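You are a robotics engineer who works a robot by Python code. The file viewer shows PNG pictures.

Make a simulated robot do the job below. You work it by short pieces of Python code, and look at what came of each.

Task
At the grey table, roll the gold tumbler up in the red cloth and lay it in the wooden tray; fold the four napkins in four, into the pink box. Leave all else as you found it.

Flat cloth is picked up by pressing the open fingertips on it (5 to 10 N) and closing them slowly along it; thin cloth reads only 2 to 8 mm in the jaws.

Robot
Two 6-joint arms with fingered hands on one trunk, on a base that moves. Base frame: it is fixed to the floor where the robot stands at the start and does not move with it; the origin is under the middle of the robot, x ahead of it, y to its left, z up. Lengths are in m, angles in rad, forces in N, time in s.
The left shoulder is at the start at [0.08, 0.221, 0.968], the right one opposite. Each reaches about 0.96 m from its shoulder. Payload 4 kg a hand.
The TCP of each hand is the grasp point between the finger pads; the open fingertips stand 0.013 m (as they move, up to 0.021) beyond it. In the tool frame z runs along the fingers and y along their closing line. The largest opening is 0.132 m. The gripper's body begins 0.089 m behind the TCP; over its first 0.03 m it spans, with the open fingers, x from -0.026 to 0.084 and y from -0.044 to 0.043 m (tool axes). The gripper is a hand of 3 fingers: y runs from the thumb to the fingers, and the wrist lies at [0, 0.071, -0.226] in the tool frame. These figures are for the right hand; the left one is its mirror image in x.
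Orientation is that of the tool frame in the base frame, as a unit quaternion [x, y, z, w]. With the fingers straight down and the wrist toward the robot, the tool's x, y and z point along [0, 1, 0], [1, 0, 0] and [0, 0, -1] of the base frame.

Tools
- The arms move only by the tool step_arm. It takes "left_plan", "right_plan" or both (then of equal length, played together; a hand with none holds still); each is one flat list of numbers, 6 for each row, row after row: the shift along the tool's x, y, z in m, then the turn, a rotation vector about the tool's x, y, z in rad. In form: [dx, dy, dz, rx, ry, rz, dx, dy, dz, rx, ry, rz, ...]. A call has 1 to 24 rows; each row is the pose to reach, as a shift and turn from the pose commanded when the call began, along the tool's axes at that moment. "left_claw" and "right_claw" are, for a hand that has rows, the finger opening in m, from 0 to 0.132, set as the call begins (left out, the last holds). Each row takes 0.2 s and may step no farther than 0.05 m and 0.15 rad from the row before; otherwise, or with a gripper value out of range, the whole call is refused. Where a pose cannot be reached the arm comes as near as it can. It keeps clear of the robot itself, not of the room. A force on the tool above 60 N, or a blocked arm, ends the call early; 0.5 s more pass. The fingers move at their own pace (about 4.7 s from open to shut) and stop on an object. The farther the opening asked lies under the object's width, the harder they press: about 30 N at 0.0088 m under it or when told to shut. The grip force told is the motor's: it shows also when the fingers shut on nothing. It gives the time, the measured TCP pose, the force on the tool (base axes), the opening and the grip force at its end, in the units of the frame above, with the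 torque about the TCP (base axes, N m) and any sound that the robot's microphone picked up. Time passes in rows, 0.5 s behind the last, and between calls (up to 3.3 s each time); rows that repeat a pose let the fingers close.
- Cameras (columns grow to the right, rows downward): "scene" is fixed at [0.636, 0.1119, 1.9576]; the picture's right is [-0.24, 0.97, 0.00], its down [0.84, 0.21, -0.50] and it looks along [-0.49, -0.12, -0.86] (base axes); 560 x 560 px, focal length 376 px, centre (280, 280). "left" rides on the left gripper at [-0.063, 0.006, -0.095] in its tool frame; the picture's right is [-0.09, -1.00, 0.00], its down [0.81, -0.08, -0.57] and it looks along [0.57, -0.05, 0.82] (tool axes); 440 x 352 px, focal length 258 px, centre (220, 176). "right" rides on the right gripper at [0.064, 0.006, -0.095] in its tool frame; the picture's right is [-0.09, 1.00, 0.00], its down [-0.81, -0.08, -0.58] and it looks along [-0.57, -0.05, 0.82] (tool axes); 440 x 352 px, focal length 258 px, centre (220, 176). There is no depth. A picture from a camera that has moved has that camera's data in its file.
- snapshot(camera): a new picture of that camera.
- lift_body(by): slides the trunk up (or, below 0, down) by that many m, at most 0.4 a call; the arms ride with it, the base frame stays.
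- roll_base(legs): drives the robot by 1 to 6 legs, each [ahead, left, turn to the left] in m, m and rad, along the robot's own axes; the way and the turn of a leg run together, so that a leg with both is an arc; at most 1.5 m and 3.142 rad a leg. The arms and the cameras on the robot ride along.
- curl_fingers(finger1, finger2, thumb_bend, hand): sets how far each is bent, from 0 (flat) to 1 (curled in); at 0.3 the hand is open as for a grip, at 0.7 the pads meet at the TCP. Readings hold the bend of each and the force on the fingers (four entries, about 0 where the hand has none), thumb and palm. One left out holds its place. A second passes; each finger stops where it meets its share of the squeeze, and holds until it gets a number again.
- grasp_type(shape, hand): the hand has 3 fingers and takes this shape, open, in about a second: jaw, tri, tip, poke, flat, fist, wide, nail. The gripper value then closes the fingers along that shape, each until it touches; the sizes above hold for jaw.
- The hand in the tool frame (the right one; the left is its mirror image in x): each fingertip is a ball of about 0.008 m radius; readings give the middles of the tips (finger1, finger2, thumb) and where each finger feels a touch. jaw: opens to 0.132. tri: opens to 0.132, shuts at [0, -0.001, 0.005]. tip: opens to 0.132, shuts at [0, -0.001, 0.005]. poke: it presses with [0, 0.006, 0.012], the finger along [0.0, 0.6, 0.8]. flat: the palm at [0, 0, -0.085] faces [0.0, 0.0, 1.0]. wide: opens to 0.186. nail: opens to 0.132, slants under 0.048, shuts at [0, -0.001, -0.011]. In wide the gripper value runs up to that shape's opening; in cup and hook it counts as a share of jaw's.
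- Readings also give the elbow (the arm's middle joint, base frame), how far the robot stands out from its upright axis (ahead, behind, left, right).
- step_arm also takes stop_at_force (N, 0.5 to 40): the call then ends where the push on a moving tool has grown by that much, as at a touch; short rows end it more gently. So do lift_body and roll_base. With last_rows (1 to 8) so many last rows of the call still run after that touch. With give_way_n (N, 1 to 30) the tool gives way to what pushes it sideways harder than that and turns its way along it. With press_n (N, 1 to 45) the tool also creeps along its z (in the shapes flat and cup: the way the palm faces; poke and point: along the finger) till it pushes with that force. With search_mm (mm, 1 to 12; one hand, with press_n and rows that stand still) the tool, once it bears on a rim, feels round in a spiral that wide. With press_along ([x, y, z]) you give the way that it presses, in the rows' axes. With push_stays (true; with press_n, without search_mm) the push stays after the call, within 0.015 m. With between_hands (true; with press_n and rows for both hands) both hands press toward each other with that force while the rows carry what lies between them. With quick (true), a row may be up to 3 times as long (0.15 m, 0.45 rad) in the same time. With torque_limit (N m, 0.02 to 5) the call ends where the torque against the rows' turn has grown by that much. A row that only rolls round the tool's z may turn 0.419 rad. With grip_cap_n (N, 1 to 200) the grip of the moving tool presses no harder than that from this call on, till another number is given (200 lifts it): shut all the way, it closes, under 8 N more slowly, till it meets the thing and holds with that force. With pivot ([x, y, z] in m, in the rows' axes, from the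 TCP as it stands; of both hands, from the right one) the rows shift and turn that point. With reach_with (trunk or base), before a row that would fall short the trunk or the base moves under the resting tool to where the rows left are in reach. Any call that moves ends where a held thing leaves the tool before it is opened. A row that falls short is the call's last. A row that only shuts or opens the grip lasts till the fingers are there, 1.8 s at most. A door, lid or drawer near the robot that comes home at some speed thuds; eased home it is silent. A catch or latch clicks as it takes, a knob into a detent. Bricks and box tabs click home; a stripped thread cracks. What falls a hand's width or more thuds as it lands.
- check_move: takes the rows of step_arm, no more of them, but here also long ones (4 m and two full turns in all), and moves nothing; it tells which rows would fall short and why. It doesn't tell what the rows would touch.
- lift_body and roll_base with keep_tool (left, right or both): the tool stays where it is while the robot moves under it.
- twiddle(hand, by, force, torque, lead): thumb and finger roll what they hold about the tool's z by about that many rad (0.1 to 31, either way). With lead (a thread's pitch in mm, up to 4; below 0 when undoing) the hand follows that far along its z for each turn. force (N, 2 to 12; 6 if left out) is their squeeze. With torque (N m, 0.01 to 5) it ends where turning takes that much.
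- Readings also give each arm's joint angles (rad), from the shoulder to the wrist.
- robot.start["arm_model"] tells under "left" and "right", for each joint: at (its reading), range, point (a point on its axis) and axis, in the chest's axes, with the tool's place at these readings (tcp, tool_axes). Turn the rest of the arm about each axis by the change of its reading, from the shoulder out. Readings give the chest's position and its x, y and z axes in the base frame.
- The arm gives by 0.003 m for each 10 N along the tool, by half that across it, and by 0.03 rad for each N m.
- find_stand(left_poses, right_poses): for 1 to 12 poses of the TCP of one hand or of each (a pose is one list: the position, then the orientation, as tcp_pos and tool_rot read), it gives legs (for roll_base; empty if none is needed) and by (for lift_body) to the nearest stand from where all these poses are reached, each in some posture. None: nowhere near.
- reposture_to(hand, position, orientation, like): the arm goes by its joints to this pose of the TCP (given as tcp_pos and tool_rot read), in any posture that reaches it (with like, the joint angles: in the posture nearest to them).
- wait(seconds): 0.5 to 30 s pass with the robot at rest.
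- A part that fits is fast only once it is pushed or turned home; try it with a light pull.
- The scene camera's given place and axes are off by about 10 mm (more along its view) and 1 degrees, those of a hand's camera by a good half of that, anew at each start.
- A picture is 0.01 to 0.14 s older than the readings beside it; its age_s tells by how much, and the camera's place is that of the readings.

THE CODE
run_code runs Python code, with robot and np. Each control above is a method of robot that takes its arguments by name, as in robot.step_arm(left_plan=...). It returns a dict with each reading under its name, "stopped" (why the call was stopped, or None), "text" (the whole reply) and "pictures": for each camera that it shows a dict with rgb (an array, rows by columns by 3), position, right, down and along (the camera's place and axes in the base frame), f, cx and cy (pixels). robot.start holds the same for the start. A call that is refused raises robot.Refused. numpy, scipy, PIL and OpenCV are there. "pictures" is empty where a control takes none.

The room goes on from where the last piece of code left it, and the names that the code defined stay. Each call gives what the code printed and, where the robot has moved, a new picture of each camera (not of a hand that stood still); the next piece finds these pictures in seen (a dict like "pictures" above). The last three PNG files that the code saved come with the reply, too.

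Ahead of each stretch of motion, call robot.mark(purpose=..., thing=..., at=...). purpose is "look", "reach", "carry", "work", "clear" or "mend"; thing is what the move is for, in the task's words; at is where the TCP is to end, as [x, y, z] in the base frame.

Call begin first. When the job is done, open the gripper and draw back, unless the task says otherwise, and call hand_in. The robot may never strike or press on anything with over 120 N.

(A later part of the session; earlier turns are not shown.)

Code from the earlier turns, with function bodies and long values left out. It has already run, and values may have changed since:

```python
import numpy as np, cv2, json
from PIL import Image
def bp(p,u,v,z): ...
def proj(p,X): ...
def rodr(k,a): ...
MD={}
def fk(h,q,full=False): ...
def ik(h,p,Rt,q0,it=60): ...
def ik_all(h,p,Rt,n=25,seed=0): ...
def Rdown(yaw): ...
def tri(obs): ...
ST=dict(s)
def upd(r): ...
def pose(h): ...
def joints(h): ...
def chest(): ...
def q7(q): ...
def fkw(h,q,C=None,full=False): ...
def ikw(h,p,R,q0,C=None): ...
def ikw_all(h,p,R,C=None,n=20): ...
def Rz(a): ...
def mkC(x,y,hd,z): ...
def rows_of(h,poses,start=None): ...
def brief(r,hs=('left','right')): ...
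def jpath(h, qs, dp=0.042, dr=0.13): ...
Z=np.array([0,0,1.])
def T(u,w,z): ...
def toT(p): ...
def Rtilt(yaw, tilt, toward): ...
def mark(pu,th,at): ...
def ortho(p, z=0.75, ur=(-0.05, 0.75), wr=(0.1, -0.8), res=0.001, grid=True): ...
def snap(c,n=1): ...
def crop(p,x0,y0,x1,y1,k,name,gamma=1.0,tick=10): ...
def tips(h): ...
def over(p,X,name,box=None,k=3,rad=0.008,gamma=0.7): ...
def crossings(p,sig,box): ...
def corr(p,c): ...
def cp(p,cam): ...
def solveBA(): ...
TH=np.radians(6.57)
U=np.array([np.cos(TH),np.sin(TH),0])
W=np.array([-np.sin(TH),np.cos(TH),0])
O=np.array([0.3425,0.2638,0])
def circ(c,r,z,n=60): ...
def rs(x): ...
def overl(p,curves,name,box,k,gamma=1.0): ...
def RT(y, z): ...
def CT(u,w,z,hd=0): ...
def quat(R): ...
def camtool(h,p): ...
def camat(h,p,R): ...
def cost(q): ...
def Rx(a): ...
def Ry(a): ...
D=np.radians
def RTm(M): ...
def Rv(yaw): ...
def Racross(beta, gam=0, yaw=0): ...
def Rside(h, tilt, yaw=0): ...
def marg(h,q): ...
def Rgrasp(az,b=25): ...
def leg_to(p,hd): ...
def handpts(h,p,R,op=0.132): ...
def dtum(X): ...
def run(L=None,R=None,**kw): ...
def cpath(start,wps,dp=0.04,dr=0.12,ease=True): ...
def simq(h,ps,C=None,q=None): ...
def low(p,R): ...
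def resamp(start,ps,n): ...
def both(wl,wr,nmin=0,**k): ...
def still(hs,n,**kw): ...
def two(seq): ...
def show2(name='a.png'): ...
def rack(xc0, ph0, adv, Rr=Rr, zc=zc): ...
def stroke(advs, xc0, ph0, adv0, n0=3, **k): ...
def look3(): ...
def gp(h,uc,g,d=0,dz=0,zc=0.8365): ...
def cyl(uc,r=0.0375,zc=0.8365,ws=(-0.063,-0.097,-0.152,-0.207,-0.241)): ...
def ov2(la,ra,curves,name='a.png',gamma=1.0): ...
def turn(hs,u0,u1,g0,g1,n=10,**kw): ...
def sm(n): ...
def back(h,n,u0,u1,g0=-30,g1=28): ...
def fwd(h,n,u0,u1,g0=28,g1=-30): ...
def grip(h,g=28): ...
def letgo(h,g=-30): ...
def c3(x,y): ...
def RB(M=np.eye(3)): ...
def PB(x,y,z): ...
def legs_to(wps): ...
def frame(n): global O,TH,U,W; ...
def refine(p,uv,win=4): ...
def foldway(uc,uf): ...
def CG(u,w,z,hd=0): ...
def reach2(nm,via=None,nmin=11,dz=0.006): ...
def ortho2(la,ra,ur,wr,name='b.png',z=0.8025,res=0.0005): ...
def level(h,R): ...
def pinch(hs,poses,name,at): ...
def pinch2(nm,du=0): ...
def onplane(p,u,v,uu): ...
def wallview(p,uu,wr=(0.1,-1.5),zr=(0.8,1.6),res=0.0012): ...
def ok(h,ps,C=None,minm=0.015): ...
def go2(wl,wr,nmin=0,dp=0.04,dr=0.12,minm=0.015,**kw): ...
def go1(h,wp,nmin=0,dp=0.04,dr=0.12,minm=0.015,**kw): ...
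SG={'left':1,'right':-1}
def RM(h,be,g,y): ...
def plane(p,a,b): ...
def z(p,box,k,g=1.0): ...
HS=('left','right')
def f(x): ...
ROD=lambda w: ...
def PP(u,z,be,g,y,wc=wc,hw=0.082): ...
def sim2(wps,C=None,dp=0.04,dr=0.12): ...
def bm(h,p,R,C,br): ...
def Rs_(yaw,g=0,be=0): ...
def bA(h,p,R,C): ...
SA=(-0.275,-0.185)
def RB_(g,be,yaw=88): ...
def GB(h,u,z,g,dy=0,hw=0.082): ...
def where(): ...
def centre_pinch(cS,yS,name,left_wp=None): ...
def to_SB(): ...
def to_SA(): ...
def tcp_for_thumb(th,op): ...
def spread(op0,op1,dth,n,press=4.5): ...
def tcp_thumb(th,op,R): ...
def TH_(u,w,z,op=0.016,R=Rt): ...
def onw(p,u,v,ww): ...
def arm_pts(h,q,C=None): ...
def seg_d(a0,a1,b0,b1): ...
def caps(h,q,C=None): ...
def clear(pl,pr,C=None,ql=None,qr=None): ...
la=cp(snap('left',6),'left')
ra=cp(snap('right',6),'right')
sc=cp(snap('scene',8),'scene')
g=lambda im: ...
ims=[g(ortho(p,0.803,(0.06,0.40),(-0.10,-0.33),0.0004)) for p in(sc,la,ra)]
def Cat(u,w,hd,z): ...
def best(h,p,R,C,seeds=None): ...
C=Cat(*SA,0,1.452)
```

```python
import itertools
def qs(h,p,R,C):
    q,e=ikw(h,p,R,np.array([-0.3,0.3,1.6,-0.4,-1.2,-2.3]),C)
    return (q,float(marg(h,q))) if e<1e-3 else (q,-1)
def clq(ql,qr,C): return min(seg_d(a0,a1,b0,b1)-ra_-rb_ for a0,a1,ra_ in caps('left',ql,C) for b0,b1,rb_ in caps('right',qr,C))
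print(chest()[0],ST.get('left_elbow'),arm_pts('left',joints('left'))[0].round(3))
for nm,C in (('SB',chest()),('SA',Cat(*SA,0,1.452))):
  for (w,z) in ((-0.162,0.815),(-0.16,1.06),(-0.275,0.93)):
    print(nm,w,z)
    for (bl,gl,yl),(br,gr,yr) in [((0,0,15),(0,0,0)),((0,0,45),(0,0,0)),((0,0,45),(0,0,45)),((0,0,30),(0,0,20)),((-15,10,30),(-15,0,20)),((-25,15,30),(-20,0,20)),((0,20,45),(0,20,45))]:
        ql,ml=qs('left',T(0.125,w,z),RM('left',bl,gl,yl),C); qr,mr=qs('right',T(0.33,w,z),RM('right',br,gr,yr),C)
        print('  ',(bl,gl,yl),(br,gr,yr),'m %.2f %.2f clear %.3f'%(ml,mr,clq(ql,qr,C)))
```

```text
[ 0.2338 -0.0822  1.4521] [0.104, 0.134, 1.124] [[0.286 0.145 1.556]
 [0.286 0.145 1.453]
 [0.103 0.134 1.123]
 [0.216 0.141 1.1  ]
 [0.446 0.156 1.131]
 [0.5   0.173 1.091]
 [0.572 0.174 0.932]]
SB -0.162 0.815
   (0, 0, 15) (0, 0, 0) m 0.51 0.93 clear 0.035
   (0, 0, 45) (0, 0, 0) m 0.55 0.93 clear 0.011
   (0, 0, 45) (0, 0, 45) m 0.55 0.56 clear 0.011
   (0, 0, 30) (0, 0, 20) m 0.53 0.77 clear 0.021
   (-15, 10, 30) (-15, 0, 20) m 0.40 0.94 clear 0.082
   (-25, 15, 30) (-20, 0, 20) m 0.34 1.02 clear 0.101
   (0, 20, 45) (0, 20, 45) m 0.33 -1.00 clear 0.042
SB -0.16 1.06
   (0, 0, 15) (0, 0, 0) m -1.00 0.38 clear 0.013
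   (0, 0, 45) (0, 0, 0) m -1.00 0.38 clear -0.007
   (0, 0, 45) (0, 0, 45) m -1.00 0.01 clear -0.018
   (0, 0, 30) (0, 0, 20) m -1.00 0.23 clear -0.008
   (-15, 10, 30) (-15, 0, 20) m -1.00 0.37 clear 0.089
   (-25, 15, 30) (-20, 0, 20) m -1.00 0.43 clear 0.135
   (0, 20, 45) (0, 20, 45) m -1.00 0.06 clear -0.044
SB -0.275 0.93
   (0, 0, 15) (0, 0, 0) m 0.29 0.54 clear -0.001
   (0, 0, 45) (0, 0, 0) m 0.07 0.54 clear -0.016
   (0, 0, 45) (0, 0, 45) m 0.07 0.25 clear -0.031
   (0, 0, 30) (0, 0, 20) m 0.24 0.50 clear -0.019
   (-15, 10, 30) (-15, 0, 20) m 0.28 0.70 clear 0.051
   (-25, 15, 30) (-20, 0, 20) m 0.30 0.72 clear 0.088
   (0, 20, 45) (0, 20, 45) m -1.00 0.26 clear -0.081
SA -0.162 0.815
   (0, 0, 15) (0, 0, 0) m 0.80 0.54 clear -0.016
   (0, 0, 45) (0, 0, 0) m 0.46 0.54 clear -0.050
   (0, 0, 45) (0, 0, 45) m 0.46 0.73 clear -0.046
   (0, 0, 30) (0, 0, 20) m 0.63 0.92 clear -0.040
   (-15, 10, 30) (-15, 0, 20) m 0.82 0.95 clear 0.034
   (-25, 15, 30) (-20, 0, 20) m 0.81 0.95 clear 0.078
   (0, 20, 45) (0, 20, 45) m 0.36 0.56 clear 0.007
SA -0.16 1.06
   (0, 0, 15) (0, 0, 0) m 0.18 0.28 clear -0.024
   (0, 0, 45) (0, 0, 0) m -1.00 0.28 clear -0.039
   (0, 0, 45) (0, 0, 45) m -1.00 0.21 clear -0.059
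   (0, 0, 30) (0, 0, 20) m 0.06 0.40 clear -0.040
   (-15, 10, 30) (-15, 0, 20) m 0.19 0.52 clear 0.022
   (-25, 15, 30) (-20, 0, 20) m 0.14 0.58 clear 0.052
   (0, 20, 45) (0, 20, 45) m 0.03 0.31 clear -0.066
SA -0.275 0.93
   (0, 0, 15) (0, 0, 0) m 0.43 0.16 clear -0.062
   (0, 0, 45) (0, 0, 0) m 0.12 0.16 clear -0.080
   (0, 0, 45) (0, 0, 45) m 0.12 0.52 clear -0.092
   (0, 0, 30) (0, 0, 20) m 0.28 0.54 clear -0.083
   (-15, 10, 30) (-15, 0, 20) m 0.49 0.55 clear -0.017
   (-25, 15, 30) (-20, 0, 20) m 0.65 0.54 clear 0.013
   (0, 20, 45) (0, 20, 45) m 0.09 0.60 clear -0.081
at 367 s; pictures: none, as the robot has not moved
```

```python
C0=chest()
for dz in (0,0.06,0.12):
  C=(C0[0]+Z*dz,C0[1])
  for (uc,w,z) in ((0.23,-0.16,0.815),(0.27,-0.16,1.0),(0.27,-0.14,1.06),(0.30,-0.14,1.06),(0.27,-0.26,0.93),(0.27,-0.14,0.825)):
    s=''
    for (bl,gl,yl),(br,gr,yr) in [((0,0,10),(0,0,0)),((-12,0,10),(-12,0,0)),((-12,10,10),(-12,5,0)),((-12,-10,10),(-12,-10,0))]:
        ql,ml=qs('left',T(uc-0.1,w,z),RM('left',bl,gl,yl),C); qr,mr=qs('right',T(uc+0.1,w,z),RM('right',br,gr,yr),C)
        s+=' | m %.2f %.2f c %.3f'%(ml,mr,clq(ql,qr,C))
    print(dz,uc,w,z,s)
```

```text
0 0.23 -0.16 0.815  | m 0.51 0.94 c 0.033 | m 0.27 0.93 c 0.076 | m 0.39 1.01 c 0.080 | m 0.16 0.80 c 0.078
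0 0.27 -0.16 1.0  | m 0.04 0.57 c 0.010 | m 0.01 0.66 c 0.068 | m 0.00 0.68 c 0.073 | m 0.07 0.57 c 0.076
0 0.27 -0.14 1.06  | m -1.00 0.45 c 0.007 | m -1.00 0.54 c 0.071 | m -1.00 0.60 c 0.083 | m -1.00 0.44 c 0.075
0 0.3 -0.14 1.06  | m -1.00 0.50 c 0.004 | m -1.00 0.59 c 0.065 | m -1.00 0.63 c 0.072 | m 0.01 0.49 c 0.074
0 0.27 -0.26 0.93  | m 0.31 0.53 c -0.005 | m 0.26 0.54 c 0.056 | m 0.26 0.57 c 0.059 | m 0.29 0.49 c 0.062
0 0.27 -0.14 0.825  | m 0.41 0.81 c 0.033 | m 0.03 0.92 c 0.076 | m 0.08 1.00 c 0.080 | m 0.03 0.79 c 0.078
0.06 0.23 -0.16 0.815  | m 0.57 0.69 c 0.045 | m 0.29 0.89 c 0.076 | m 0.47 0.92 c 0.080 | m 0.14 0.77 c 0.078
0.06 0.27 -0.16 1.0  | m 0.19 0.69 c 0.014 | m 0.17 0.72 c 0.071 | m 0.17 0.75 c 0.075 | m 0.17 0.66 c 0.078
0.06 0.27 -0.14 1.06  | m 0.02 0.58 c 0.014 | m 0.01 0.68 c 0.071 | m -1.00 0.72 c 0.075 | m 0.07 0.58 c 0.078
0.06 0.3 -0.14 1.06  | m 0.08 0.63 c 0.010 | m 0.07 0.67 c 0.068 | m 0.04 0.69 c 0.072 | m 0.10 0.63 c 0.076
0.06 0.27 -0.26 0.93  | m 0.48 0.61 c 0.001 | m 0.43 0.59 c 0.060 | m 0.44 0.64 c 0.063 | m 0.45 0.52 c 0.066
0.06 0.27 -0.14 0.825  | m 0.49 0.18 c 0.053 | m 0.01 0.67 c 0.076 | m 0.07 0.73 c 0.080 | m 0.00 0.44 c 0.078
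0.12 0.23 -0.16 0.815  | m 0.65 -1.00 c 0.051 | m 0.32 0.33 c 0.076 | m 0.56 0.42 c 0.080 | m 0.13 -1.00 c 0.072
0.12 0.27 -0.16 1.0  | m 0.36 0.79 c 0.020 | m 0.21 0.79 c 0.073 | m 0.35 0.84 c 0.078 | m 0.16 0.70 c 0.078
0.12 0.27 -0.14 1.06  | m 0.18 0.72 c 0.017 | m 0.07 0.75 c 0.073 | m 0.10 0.79 c 0.077 | m 0.07 0.69 c 0.078
0.12 0.3 -0.14 1.06  | m 0.23 0.72 c 0.015 | m 0.08 0.73 c 0.071 | m 0.10 0.76 c 0.074 | m 0.08 0.67 c 0.078
0.12 0.27 -0.26 0.93  | m 0.66 0.71 c 0.010 | m 0.62 0.65 c 0.064 | m 0.62 0.73 c 0.068 | m 0.64 0.55 c 0.073
0.12 0.27 -0.14 0.825  | m 0.61 -1.00 c 0.046 | m -1.00 -1.00 c 0.058 | m 0.03 -1.00 c 0.065 | m -1.00 -1.00 c 0.058
at 367 s; pictures: none, as the robot has not moved
```

```python
def path_clear(a,b,C=None):
    ql,qr=joints('left'),joints('right'); out=[]
    for pl,pr in zip(a,b):
        ql,_=ikw('left',*pl,ql,C); qr,_=ikw('right',*pr,qr,C); out.append(clq(ql,qr,C))
    return np.round(out,3)
RL=RM('left',0,0,8); RR=RM('right',0,0,0)
pL=np.array([0.136,-0.169]); pR=np.array([0.323,-0.161])
wl=[(T(0.155,-0.125,0.90),RM('left',-8,8,14)),(T(*pL,0.845),RL)]
wr=[(T(0.29,-0.255,0.90),RM('right',-5,4,0)),(T(*pR,0.845),RR)]
a,b=both(wl,wr)
print(path_clear(a,b)); assert ok('left',a) and ok('right',b)
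mark('reach','brown napkin',T(*pR,0.815))
r=run(L=a,R=b,left_claw=0.028,right_claw=0.028)
la,ra=show2()
for h in HS: print(h,toT(tips(h)).round(4).tolist())
ims=[g(ortho(p,0.803,(0.06,0.40),(-0.10,-0.33),0.0004)) for p in(la,ra)]
Image.fromarray(np.hstack(ims)).save('b.png')
```

```text
[0.093 0.095 0.089 0.066 0.048 0.028 0.016]
left n 7 err 0.0000 margin 0.24 maxdq 0.14 qend [-0.46 -0.63  2.14 -0.46 -0.97 -2.38]
right n 7 err 0.0000 margin 0.53 maxdq 0.18 qend [-0.89  0.36  1.2  -0.58 -1.14 -2.12]
t 369.4 stopped None base [0.2316, -0.0823, 0.108] chest [0.2345, -0.081, 1.4521] {}
  left [0.4974, 0.1123, 0.8444] [0.792, -0.61, 0.0, -0.002] F [0.3, 0.4, 0.7] open 0.0274 grip 0.0 q [-0.475, -0.63, 0.0, 2.147, -0.475, -0.97, -2.36]
  right [0.6818, 0.1408, 0.8436] [0.747, -0.665, 0.001, 0.002] F [-0.1, -0.8, 0.2] open 0.0274 grip 0.1 q [-0.887, 0.349, 0.0, 1.206, -0.578, -1.14, -2.126]
left [[0.1138, -0.1594, 0.8396], [0.1175, -0.1837, 0.8385], [0.1595, -0.1649, 0.8408]]
right [[0.3018, -0.1721, 0.8386], [0.3008, -0.149, 0.8385], [0.3461, -0.1612, 0.8397]]
at 369 s; pictures: scene, right, left, a.png, b.png
```

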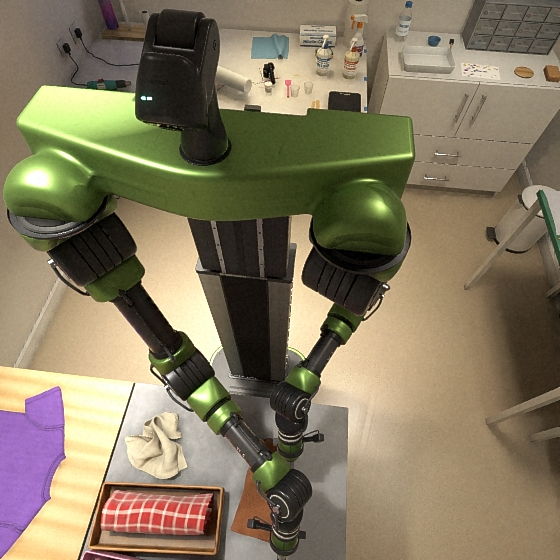

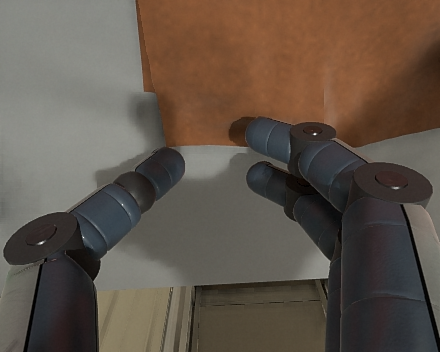

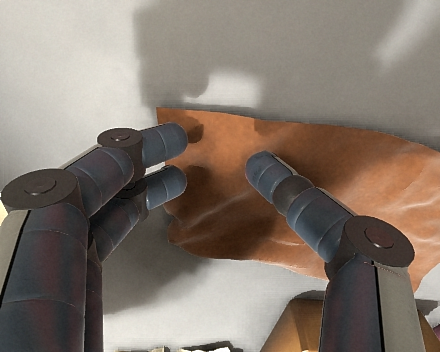

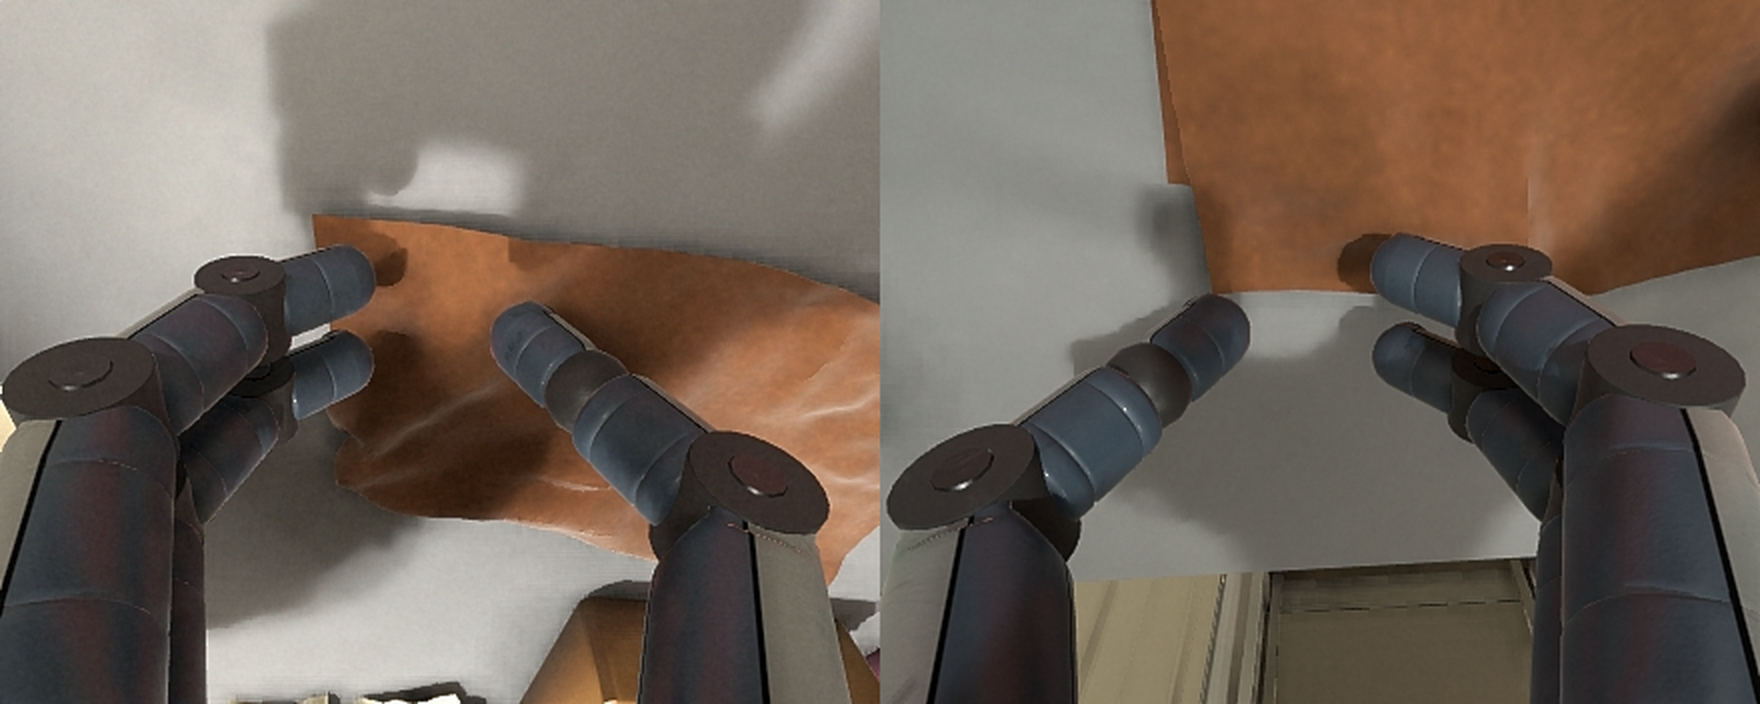

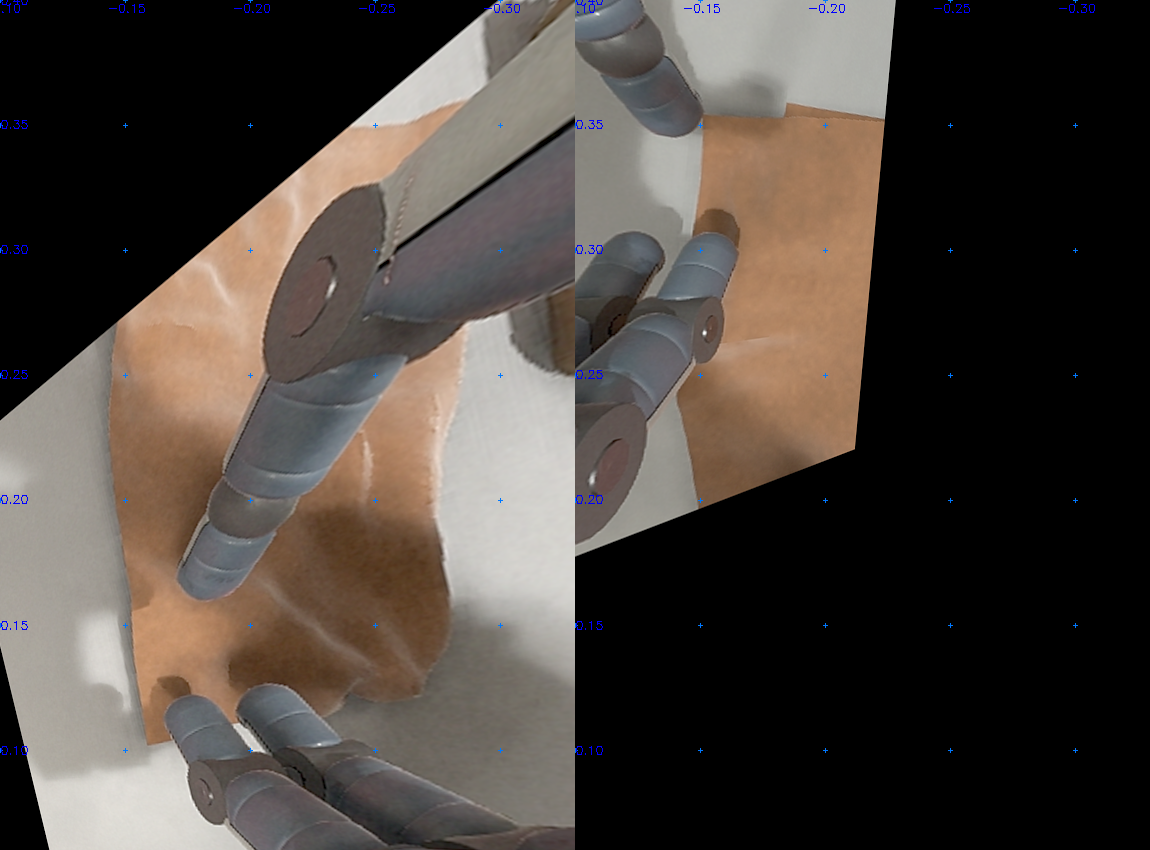

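```python
RL=level('left',RM('left',0,0,2)); RR=level('right',RM('right',-3,0,0))
pL=np.array([0.135,-0.1655]); pR=np.array([0.324,-0.162])
a,b=both([(T(*pL,0.817),RL)],[(T(*pR,0.817),RR)],nmin=2)
print(path_clear(a,b)); assert ok('left',a) and ok('right',b)
r=run(L=a,R=b)
mark('work','brown napkin',T(*pR,0.815))
r=still(HS,4,press_n=6)
for h in HS: print(h,toT(tips(h)).round(4).tolist())
def close_shift(sh,n=8,nm=5,**kw):
    pl={h:[(pose(h)[0]+sh[h]*min(1,(i+1)/nm),pose(h)[1]) for i in range(n)] for h in sh}
    return run(L=pl.get('left'),R=pl.get('right'),press_n=6,grip_cap_n=10,**{h+'_claw':0.0 for h in sh},**kw)
r=close_shift({'left':U*0.011,'right':-U*0.011})
for h in HS: print(h,ST[h+'_fingertips'])
la,ra=show2()
```

```text
[0.025 0.03 ]
left n 2 err 0.0000 margin 0.43 maxdq 0.14 qend [-0.39 -0.61  2.06 -0.34 -0.86 -2.58]
right n 2 err 0.0000 margin 0.90 maxdq 0.07 qend [-0.86  0.35  1.13 -0.54 -1.04 -2.09]
t 371.2 stopped None base [0.2316, -0.0822, 0.108] chest [0.2346, -0.0809, 1.4521] {}
  left [0.4956, 0.1142, 0.8164] [0.758, -0.652, -0.011, 0.014] F [0.3, 0.1, 0.7] open 0.0274 grip 0.0 q [-0.391, -0.613, 0.0, 2.063, -0.344, -0.864, -2.566]
  right [0.6828, 0.1403, 0.8172] [0.747, -0.664, -0.028, -0.008] F [-0.4, -0.9, 0.2] open 0.0274 grip 0.1 q [-0.86, 0.344, 0.0, 1.141, -0.539, -1.04, -2.096]
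t 372.7 stopped None base [0.2316, -0.0823, 0.108] chest [0.2338, -0.0816, 1.4522] {}
  left [0.4961, 0.1141, 0.8153] [0.758, -0.652, -0.01, 0.012] F [0.2, -0.5, 6.1] open 0.0283 grip 0.1 q [-0.391, -0.611, 0.0, 2.058, -0.346, -0.853, -2.564]
  right [0.6825, 0.1409, 0.8144] [0.748, -0.663, -0.028, -0.009] F [-0.1, -1.3, 4.7] open 0.0297 grip 0.2 q [-0.862, 0.347, 0.0, 1.127, -0.546, -1.03, -2.087]
left [[0.1136, -0.1551, 0.8112], [0.1147, -0.1796, 0.8102], [0.1573, -0.1649, 0.8107]]
right [[0.3024, -0.1718, 0.8092], [0.3013, -0.1488, 0.8105], [0.3467, -0.1608, 0.8099]]
t 374.9 stopped None base [0.2316, -0.0823, 0.108] chest [0.2335, -0.0818, 1.4522] {}
  left [0.5066, 0.1147, 0.8152] [0.758, -0.652, -0.01, 0.014] F [0.1, -0.1, 7.1] open 0.0 grip 9.8 q [-0.365, -0.583, 0.0, 2.044, -0.323, -0.862, -2.602]
  right [0.672, 0.1396, 0.8153] [0.747, -0.664, -0.028, -0.009] F [-0.2, -0.4, 7.0] open 0.0 grip 9.9 q [-0.878, 0.325, 0.0, 1.162, -0.548, -1.049, -2.079]
left [[-0.0122, 0.0021, 0.0053], [0.0129, 0.0047, 0.0054], [0.0003, -0.0055, 0.0041]]
right [[0.0131, 0.0037, 0.0064], [-0.0118, 0.0042, 0.007], [-0.0013, -0.0067, 0.0053]]
at 375 s; pictures: scene, right, left, a.png
```

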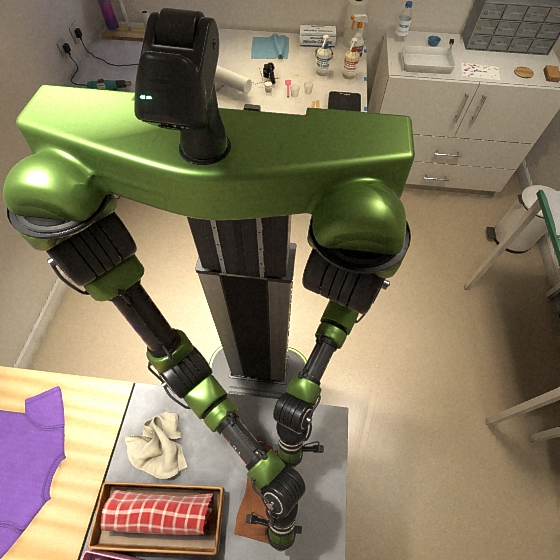

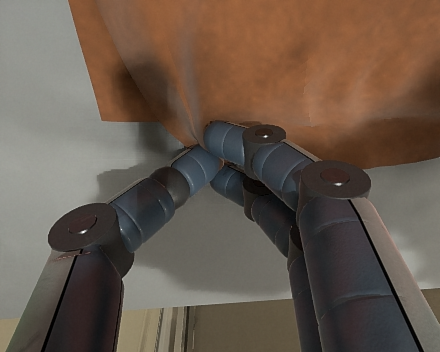

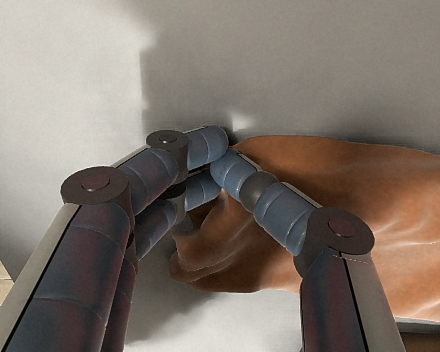

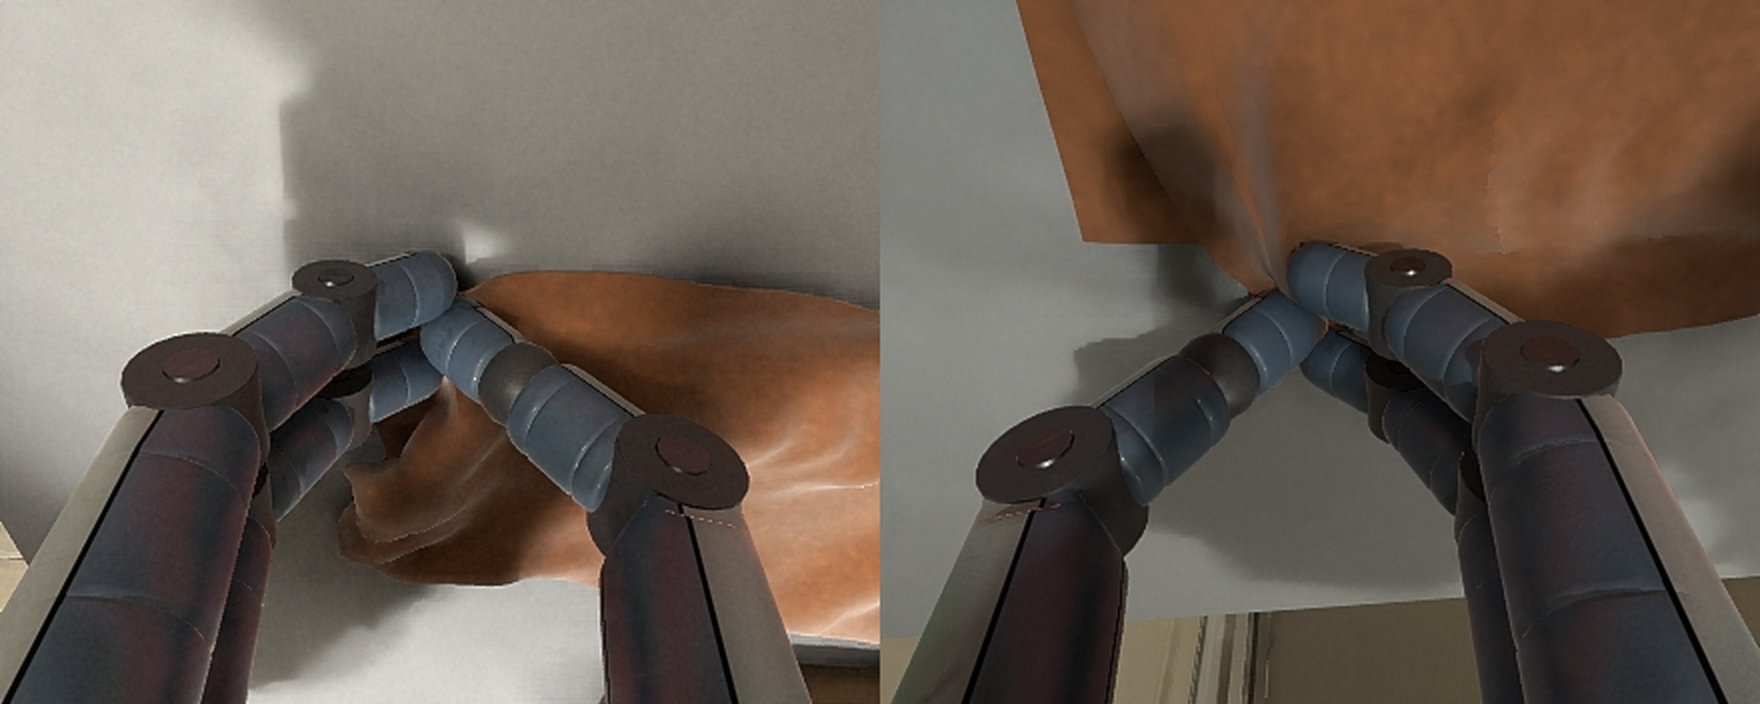

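```python
def TP(uc,w,z,bl=-8,br=-16,hs=0.086,gl=4,gr=0,yl=10,yr=0): return {'left':(T(uc-hs,w,z),RM('left',bl,gl,yl)),'right':(T(uc+hs,w,z),RM('right',br,gr,yr))}
wps=[TP(0.235,-0.175,0.87,-4,-10,hs=0.085,yl=6),TP(0.26,-0.185,0.965)]
a,b=both([w['left'] for w in wps],[w['right'] for w in wps],dp=0.03)
print(path_clear(a,b)); assert ok('left',a) and ok('right',b)
mark('work','brown napkin',T(0.346,-0.185,1.065))
r=run(L=a,R=b)
r=upd(robot.lift_body(by=0.10)); brief(r,HS); where()
la,ra=show2(); sc=cp(snap('scene',3),'scene'); crop(sc,180,380,380,560,5,'b.png',gamma=0.7)
```

```text
[0.027 0.04  0.045 0.049 0.05  0.051]
left n 6 err 0.0000 margin 0.11 maxdq 0.09 qend [-0.36 -0.58  2.45 -0.29 -1.15 -2.54]
right n 6 err 0.0000 margin 0.68 maxdq 0.15 qend [-0.73  0.24  1.68 -0.29 -1.24 -2.32]
t 377.2 stopped None base [0.2316, -0.0822, 0.108] chest [0.2348, -0.0813, 1.4521] {}
  left [0.5371, 0.1009, 0.9629] [0.797, -0.598, 0.078, 0.016] F [0.6, 0.4, -0.1] open 0.0 grip 10.0 q [-0.36, -0.59, 0.0, 2.452, -0.293, -1.138, -2.536]
  right [0.7076, 0.1188, 0.9617] [0.738, -0.66, -0.105, -0.09] F [-1.1, -1.6, -1.2] open 0.0 grip 9.9 q [-0.728, 0.237, 0.0, 1.688, -0.288, -1.241, -2.314]
t 379.1 stopped None base [0.2316, -0.0822, 0.108] chest [0.235, -0.0812, 1.5519] {}
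  left [0.5367, 0.1011, 1.0621] [0.798, -0.598, 0.077, 0.015] F [0.9, 0.6, -0.2] open 0.0 grip 9.9 q [-0.361, -0.592, 0.0, 2.452, -0.293, -1.136, -2.532]
  right [0.7078, 0.1184, 1.0612] [0.738, -0.66, -0.105, -0.09] F [-1.4, -1.6, -0.8] open 0.0 grip 10.6 q [-0.726, 0.237, 0.0, 1.688, -0.286, -1.241, -2.316]
stand [-0.1498 -0.331 ] -0.38 chest z 1.552 [[0.1743, -0.1839, 1.0621], [0.3463, -0.1862, 1.0612]]
at 380 s; pictures: scene, right, left, a.png, b.png
```

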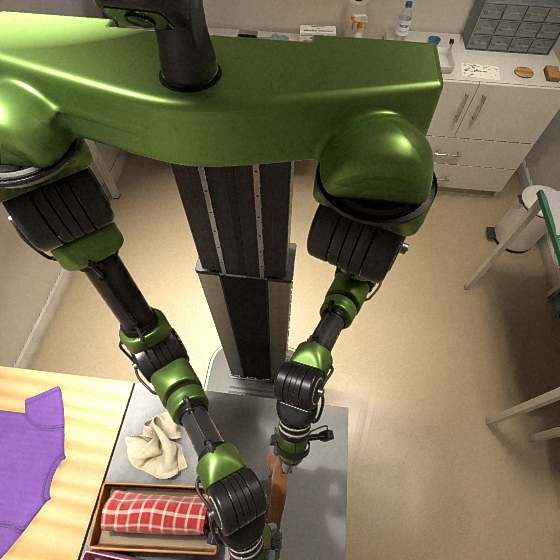

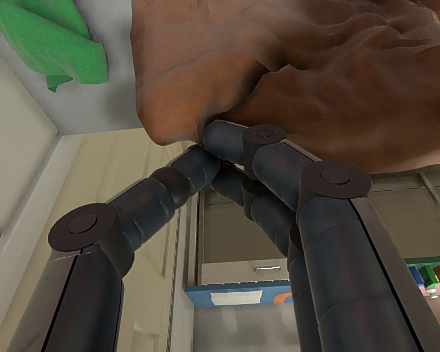

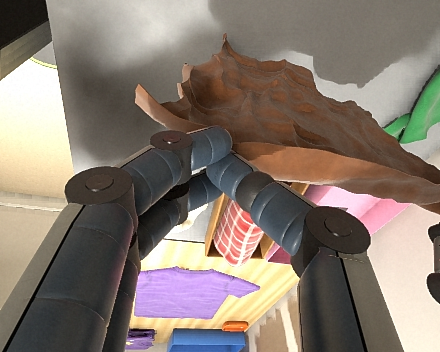

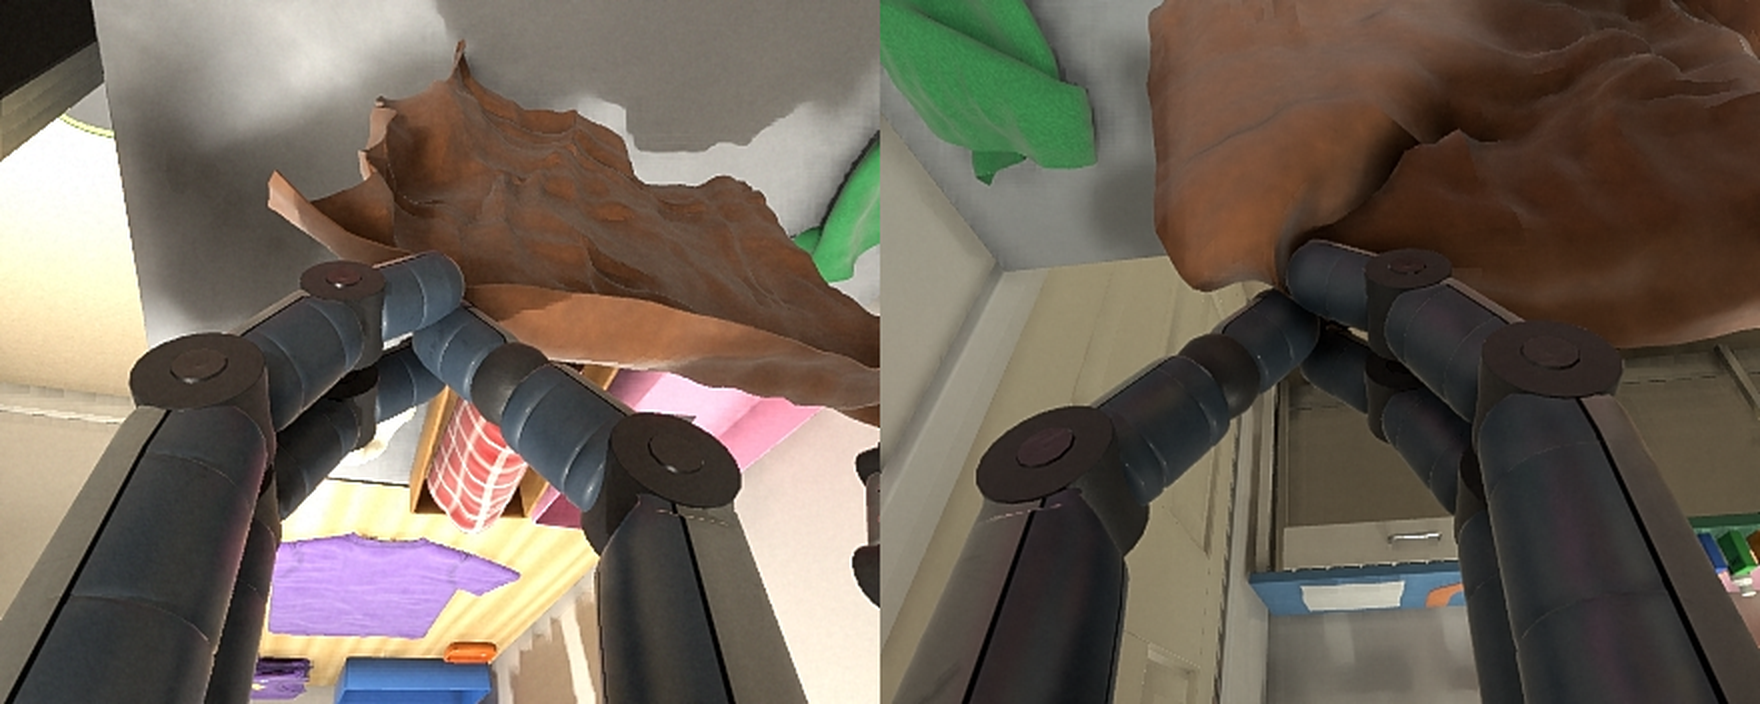

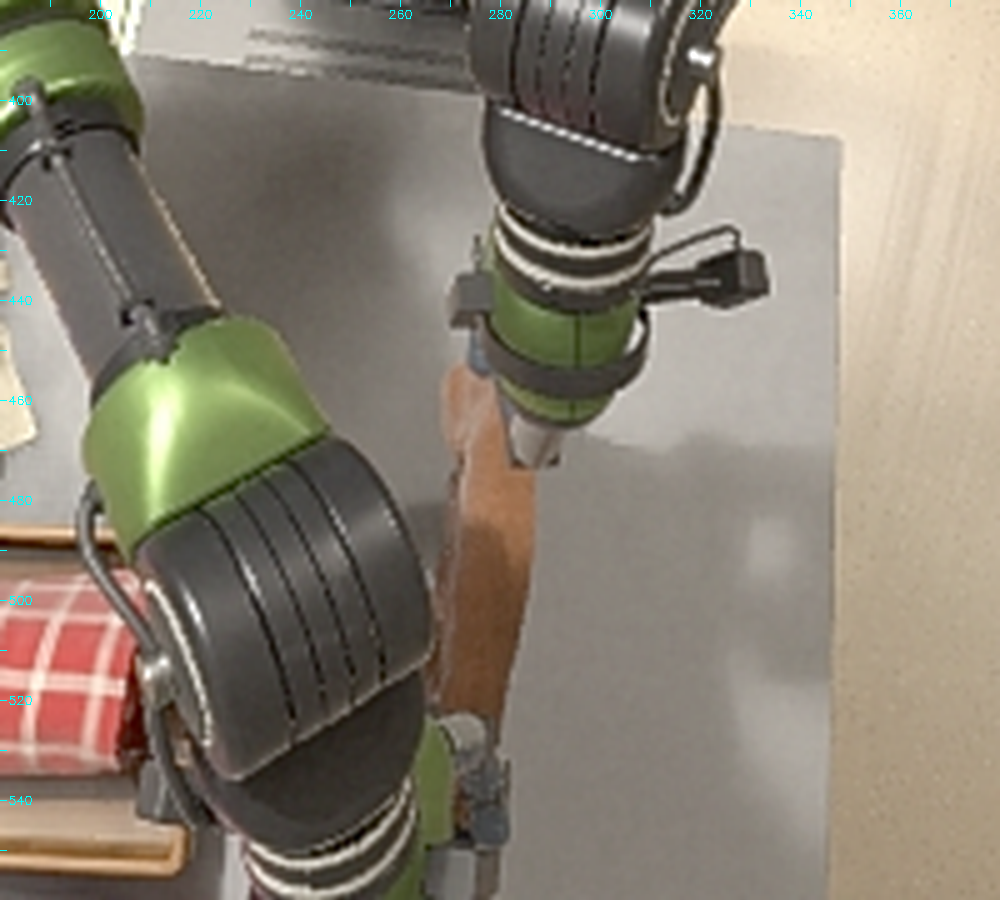

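```python
def vortho(p,w,ur=(0.05,0.47),zr=(0.76,1.10),res=0.0006):
    us=np.arange(ur[0],ur[1],res); zs=np.arange(zr[1],zr[0],-res)
    zz,uu=np.meshgrid(zs,us,indexing='ij')
    X=O+uu[...,None]*U+w*W+zz[...,None]*Z
    uv=proj(p,X.reshape(-1,3)).reshape(uu.shape+(2,)).astype(np.float32)
    dep=((X-np.array(p['position']))@np.array(p['along'])); uv[dep<=0]=-100
    im=cv2.remap(np.ascontiguousarray(p['rgb']),uv[...,0]-0.5,uv[...,1]-0.5,cv2.INTER_CUBIC)
    im=(255*(im/255.)**0.7).astype(np.uint8)
    for u in np.arange(np.ceil(ur[0]*20)/20,ur[1],0.05):
        for z in np.arange(np.ceil(zr[0]*20)/20,zr[1],0.05):
            cv2.drawMarker(im,(int((u-ur[0])/res),int((zr[1]-z)/res)),(0,80,255),cv2.MARKER_CROSS,5,1)
            cv2.putText(im,'%.2f'%z,(0,int((zr[1]-z)/res)+4),0,0.4,(0,0,255),1)
        cv2.putText(im,'%.2f'%u,(int((u-ur[0])/res)-15,12),0,0.4,(0,0,255),1)
    return im
Image.fromarray(np.hstack([vortho(la,-0.2),vortho(ra,-0.2)])).save('b.png')
for px in [(230,21),(190,50),(137,87),(287,56),(312,73),(370,92),(410,137)]:
    print(px,[toT(bp(la,*px,z)).round(3).tolist() for z in (0.80,0.82,0.85)])
crop(la,110,0,440,220,5,'a.png',gamma=0.7)
```

```text
(230, 21) [[0.202, -0.177, 0.8], [0.199, -0.173, 0.82], [0.195, -0.166, 0.85]]
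(190, 50) [[0.162, -0.22, 0.8], [0.162, -0.214, 0.82], [0.161, -0.204, 0.85]]
(137, 87) [[0.101, -0.286, 0.8], [0.104, -0.275, 0.82], [0.108, -0.26, 0.85]]
(287, 56) [[0.286, -0.196, 0.8], [0.278, -0.191, 0.82], [0.266, -0.183, 0.85]]
(312, 73) [[0.329, -0.208, 0.8], [0.319, -0.203, 0.82], [0.303, -0.194, 0.85]]
(370, 92) [[0.428, -0.213, 0.8], [0.412, -0.206, 0.82], [0.388, -0.197, 0.85]]
(410, 137) [[0.551, -0.266, 0.8], [0.528, -0.257, 0.82], [0.493, -0.243, 0.85]]
at 380 s; pictures: b.png, a.png
```

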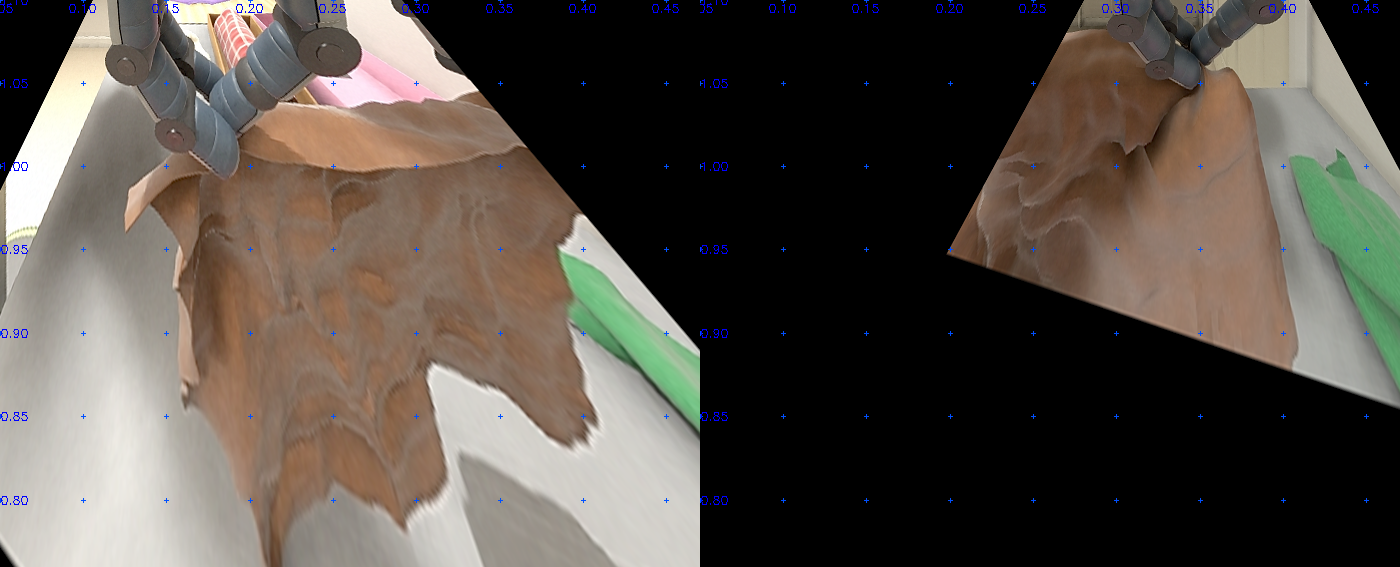

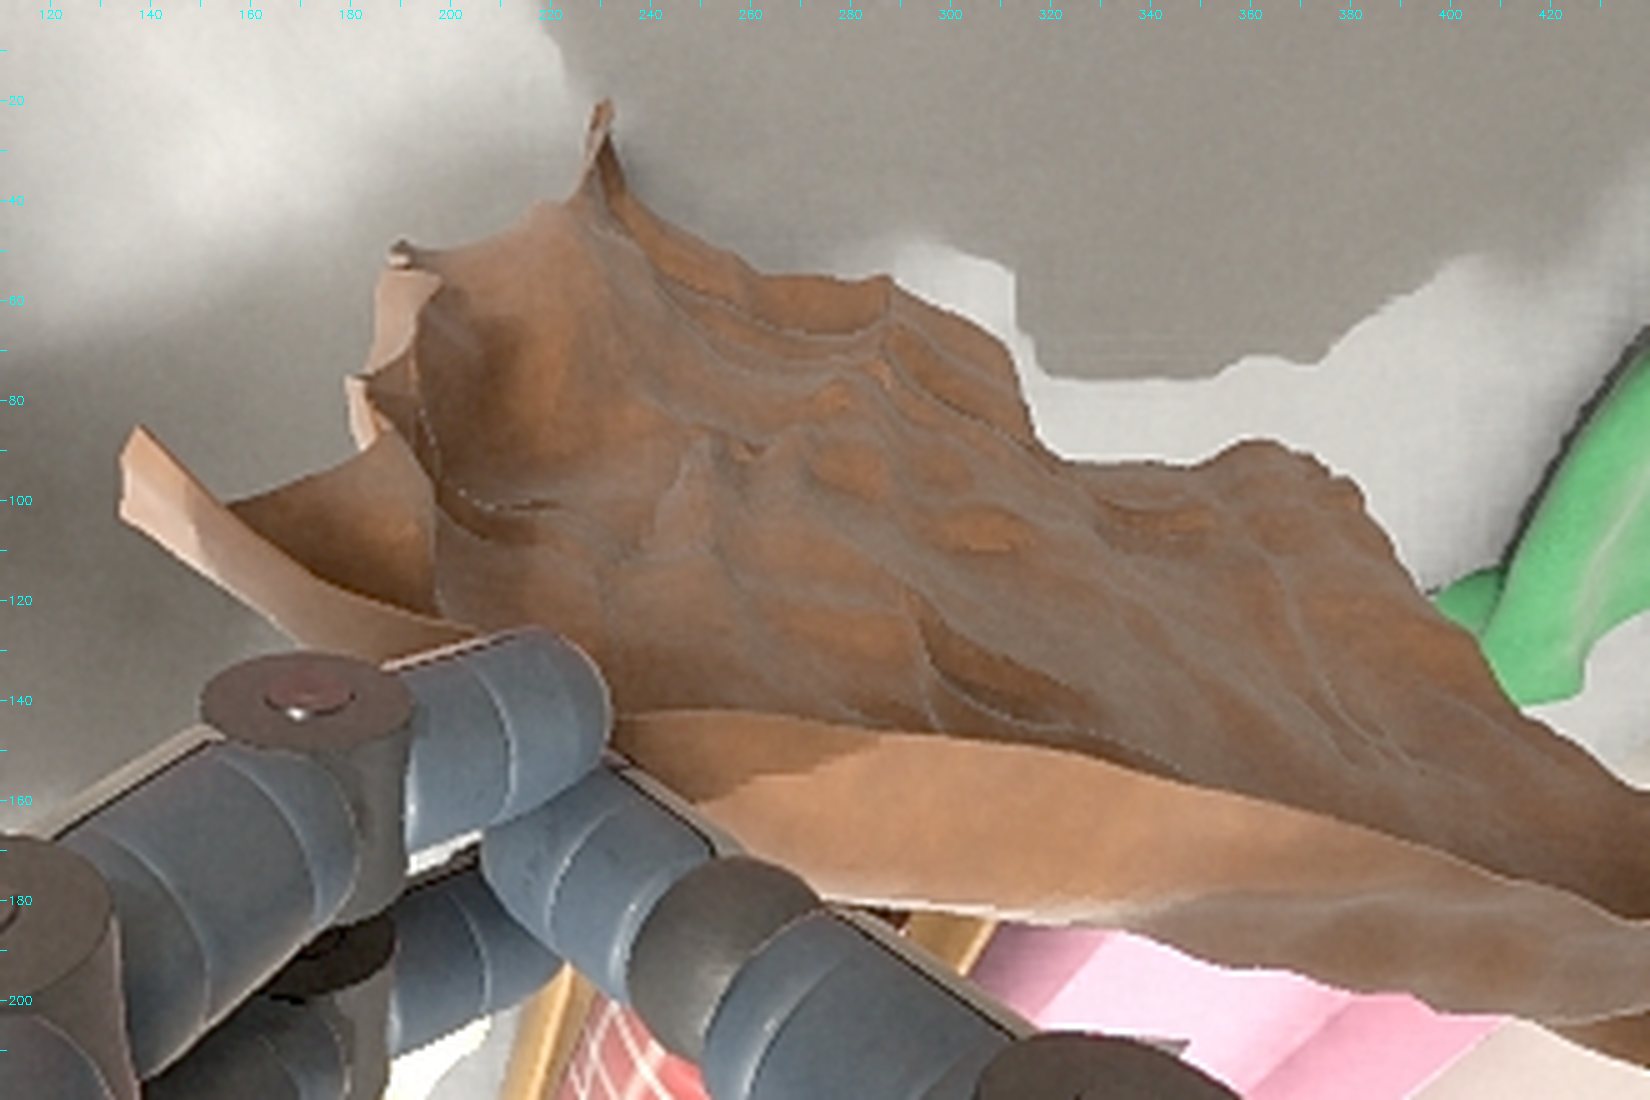

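```python
wps=[TP(0.26,-0.11,1.062,bl=-4,yl=18,br=-18),TP(0.26,-0.09,1.045,bl=-4,yl=20,br=-18),TP(0.26,-0.12,1.005,bl=-6,yl=16,br=-18),TP(0.26,-0.19,0.96,br=-18),TP(0.26,-0.265,0.93,br=-18)]
a,b=both([w['left'] for w in wps],[w['right'] for w in wps],dp=0.022)
print(path_clear(a,b)); assert ok('left',a) and ok('right',b)
ql,_=qs('left',*TP(0.26,-0.135,0.825,bl=-3,yl=14)['left'],chest()); print(_,qs('right',*TP(0.26,-0.135,0.825,br=-18)['right'],chest())[1])
mark('work','brown napkin',T(0.346,-0.265,0.93))
r=run(L=a,R=b)
la,ra=show2(); sc=cp(snap('scene',3),'scene')
Image.fromarray(np.hstack([g(ortho(p,0.803,(0.08,0.44),(-0.05,-0.33),0.0005)) for p in(sc,la,ra)])).save('b.png')
```

```text
[0.052 0.053 0.053 0.054 0.053 0.054 0.053 0.052 0.052 0.052 0.051 0.051 0.051 0.051 0.051 0.051]
left n 16 err 0.0000 margin 0.10 maxdq 0.12 qend [-0.74 -0.47  1.99 -0.61 -1.   -1.98]
right n 16 err 0.0000 margin 0.61 maxdq 0.08 qend [-0.57  0.07  1.5  -0.19 -0.84 -2.39]
0.65327759546982 0.5460693638217345
t 385.0 stopped None base [0.2316, -0.0822, 0.108] chest [0.235, -0.0817, 1.5519] {}
  left [0.5457, 0.0196, 0.9303] [0.798, -0.598, 0.077, 0.013] F [0.1, 0.4, 0.2] open 0.0 grip 3.4 q [-0.749, -0.468, 0.0, 1.998, -0.621, -1.012, -1.974]
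  right [0.7165, 0.0412, 0.9307] [0.737, -0.657, -0.116, -0.107] F [-0.4, -1.4, -0.8] open 0.0 grip 9.9 q [-0.572, 0.068, 0.0, 1.511, -0.202, -0.841, -2.379]
at 385 s; pictures: scene, right, left, a.png, b.png
```

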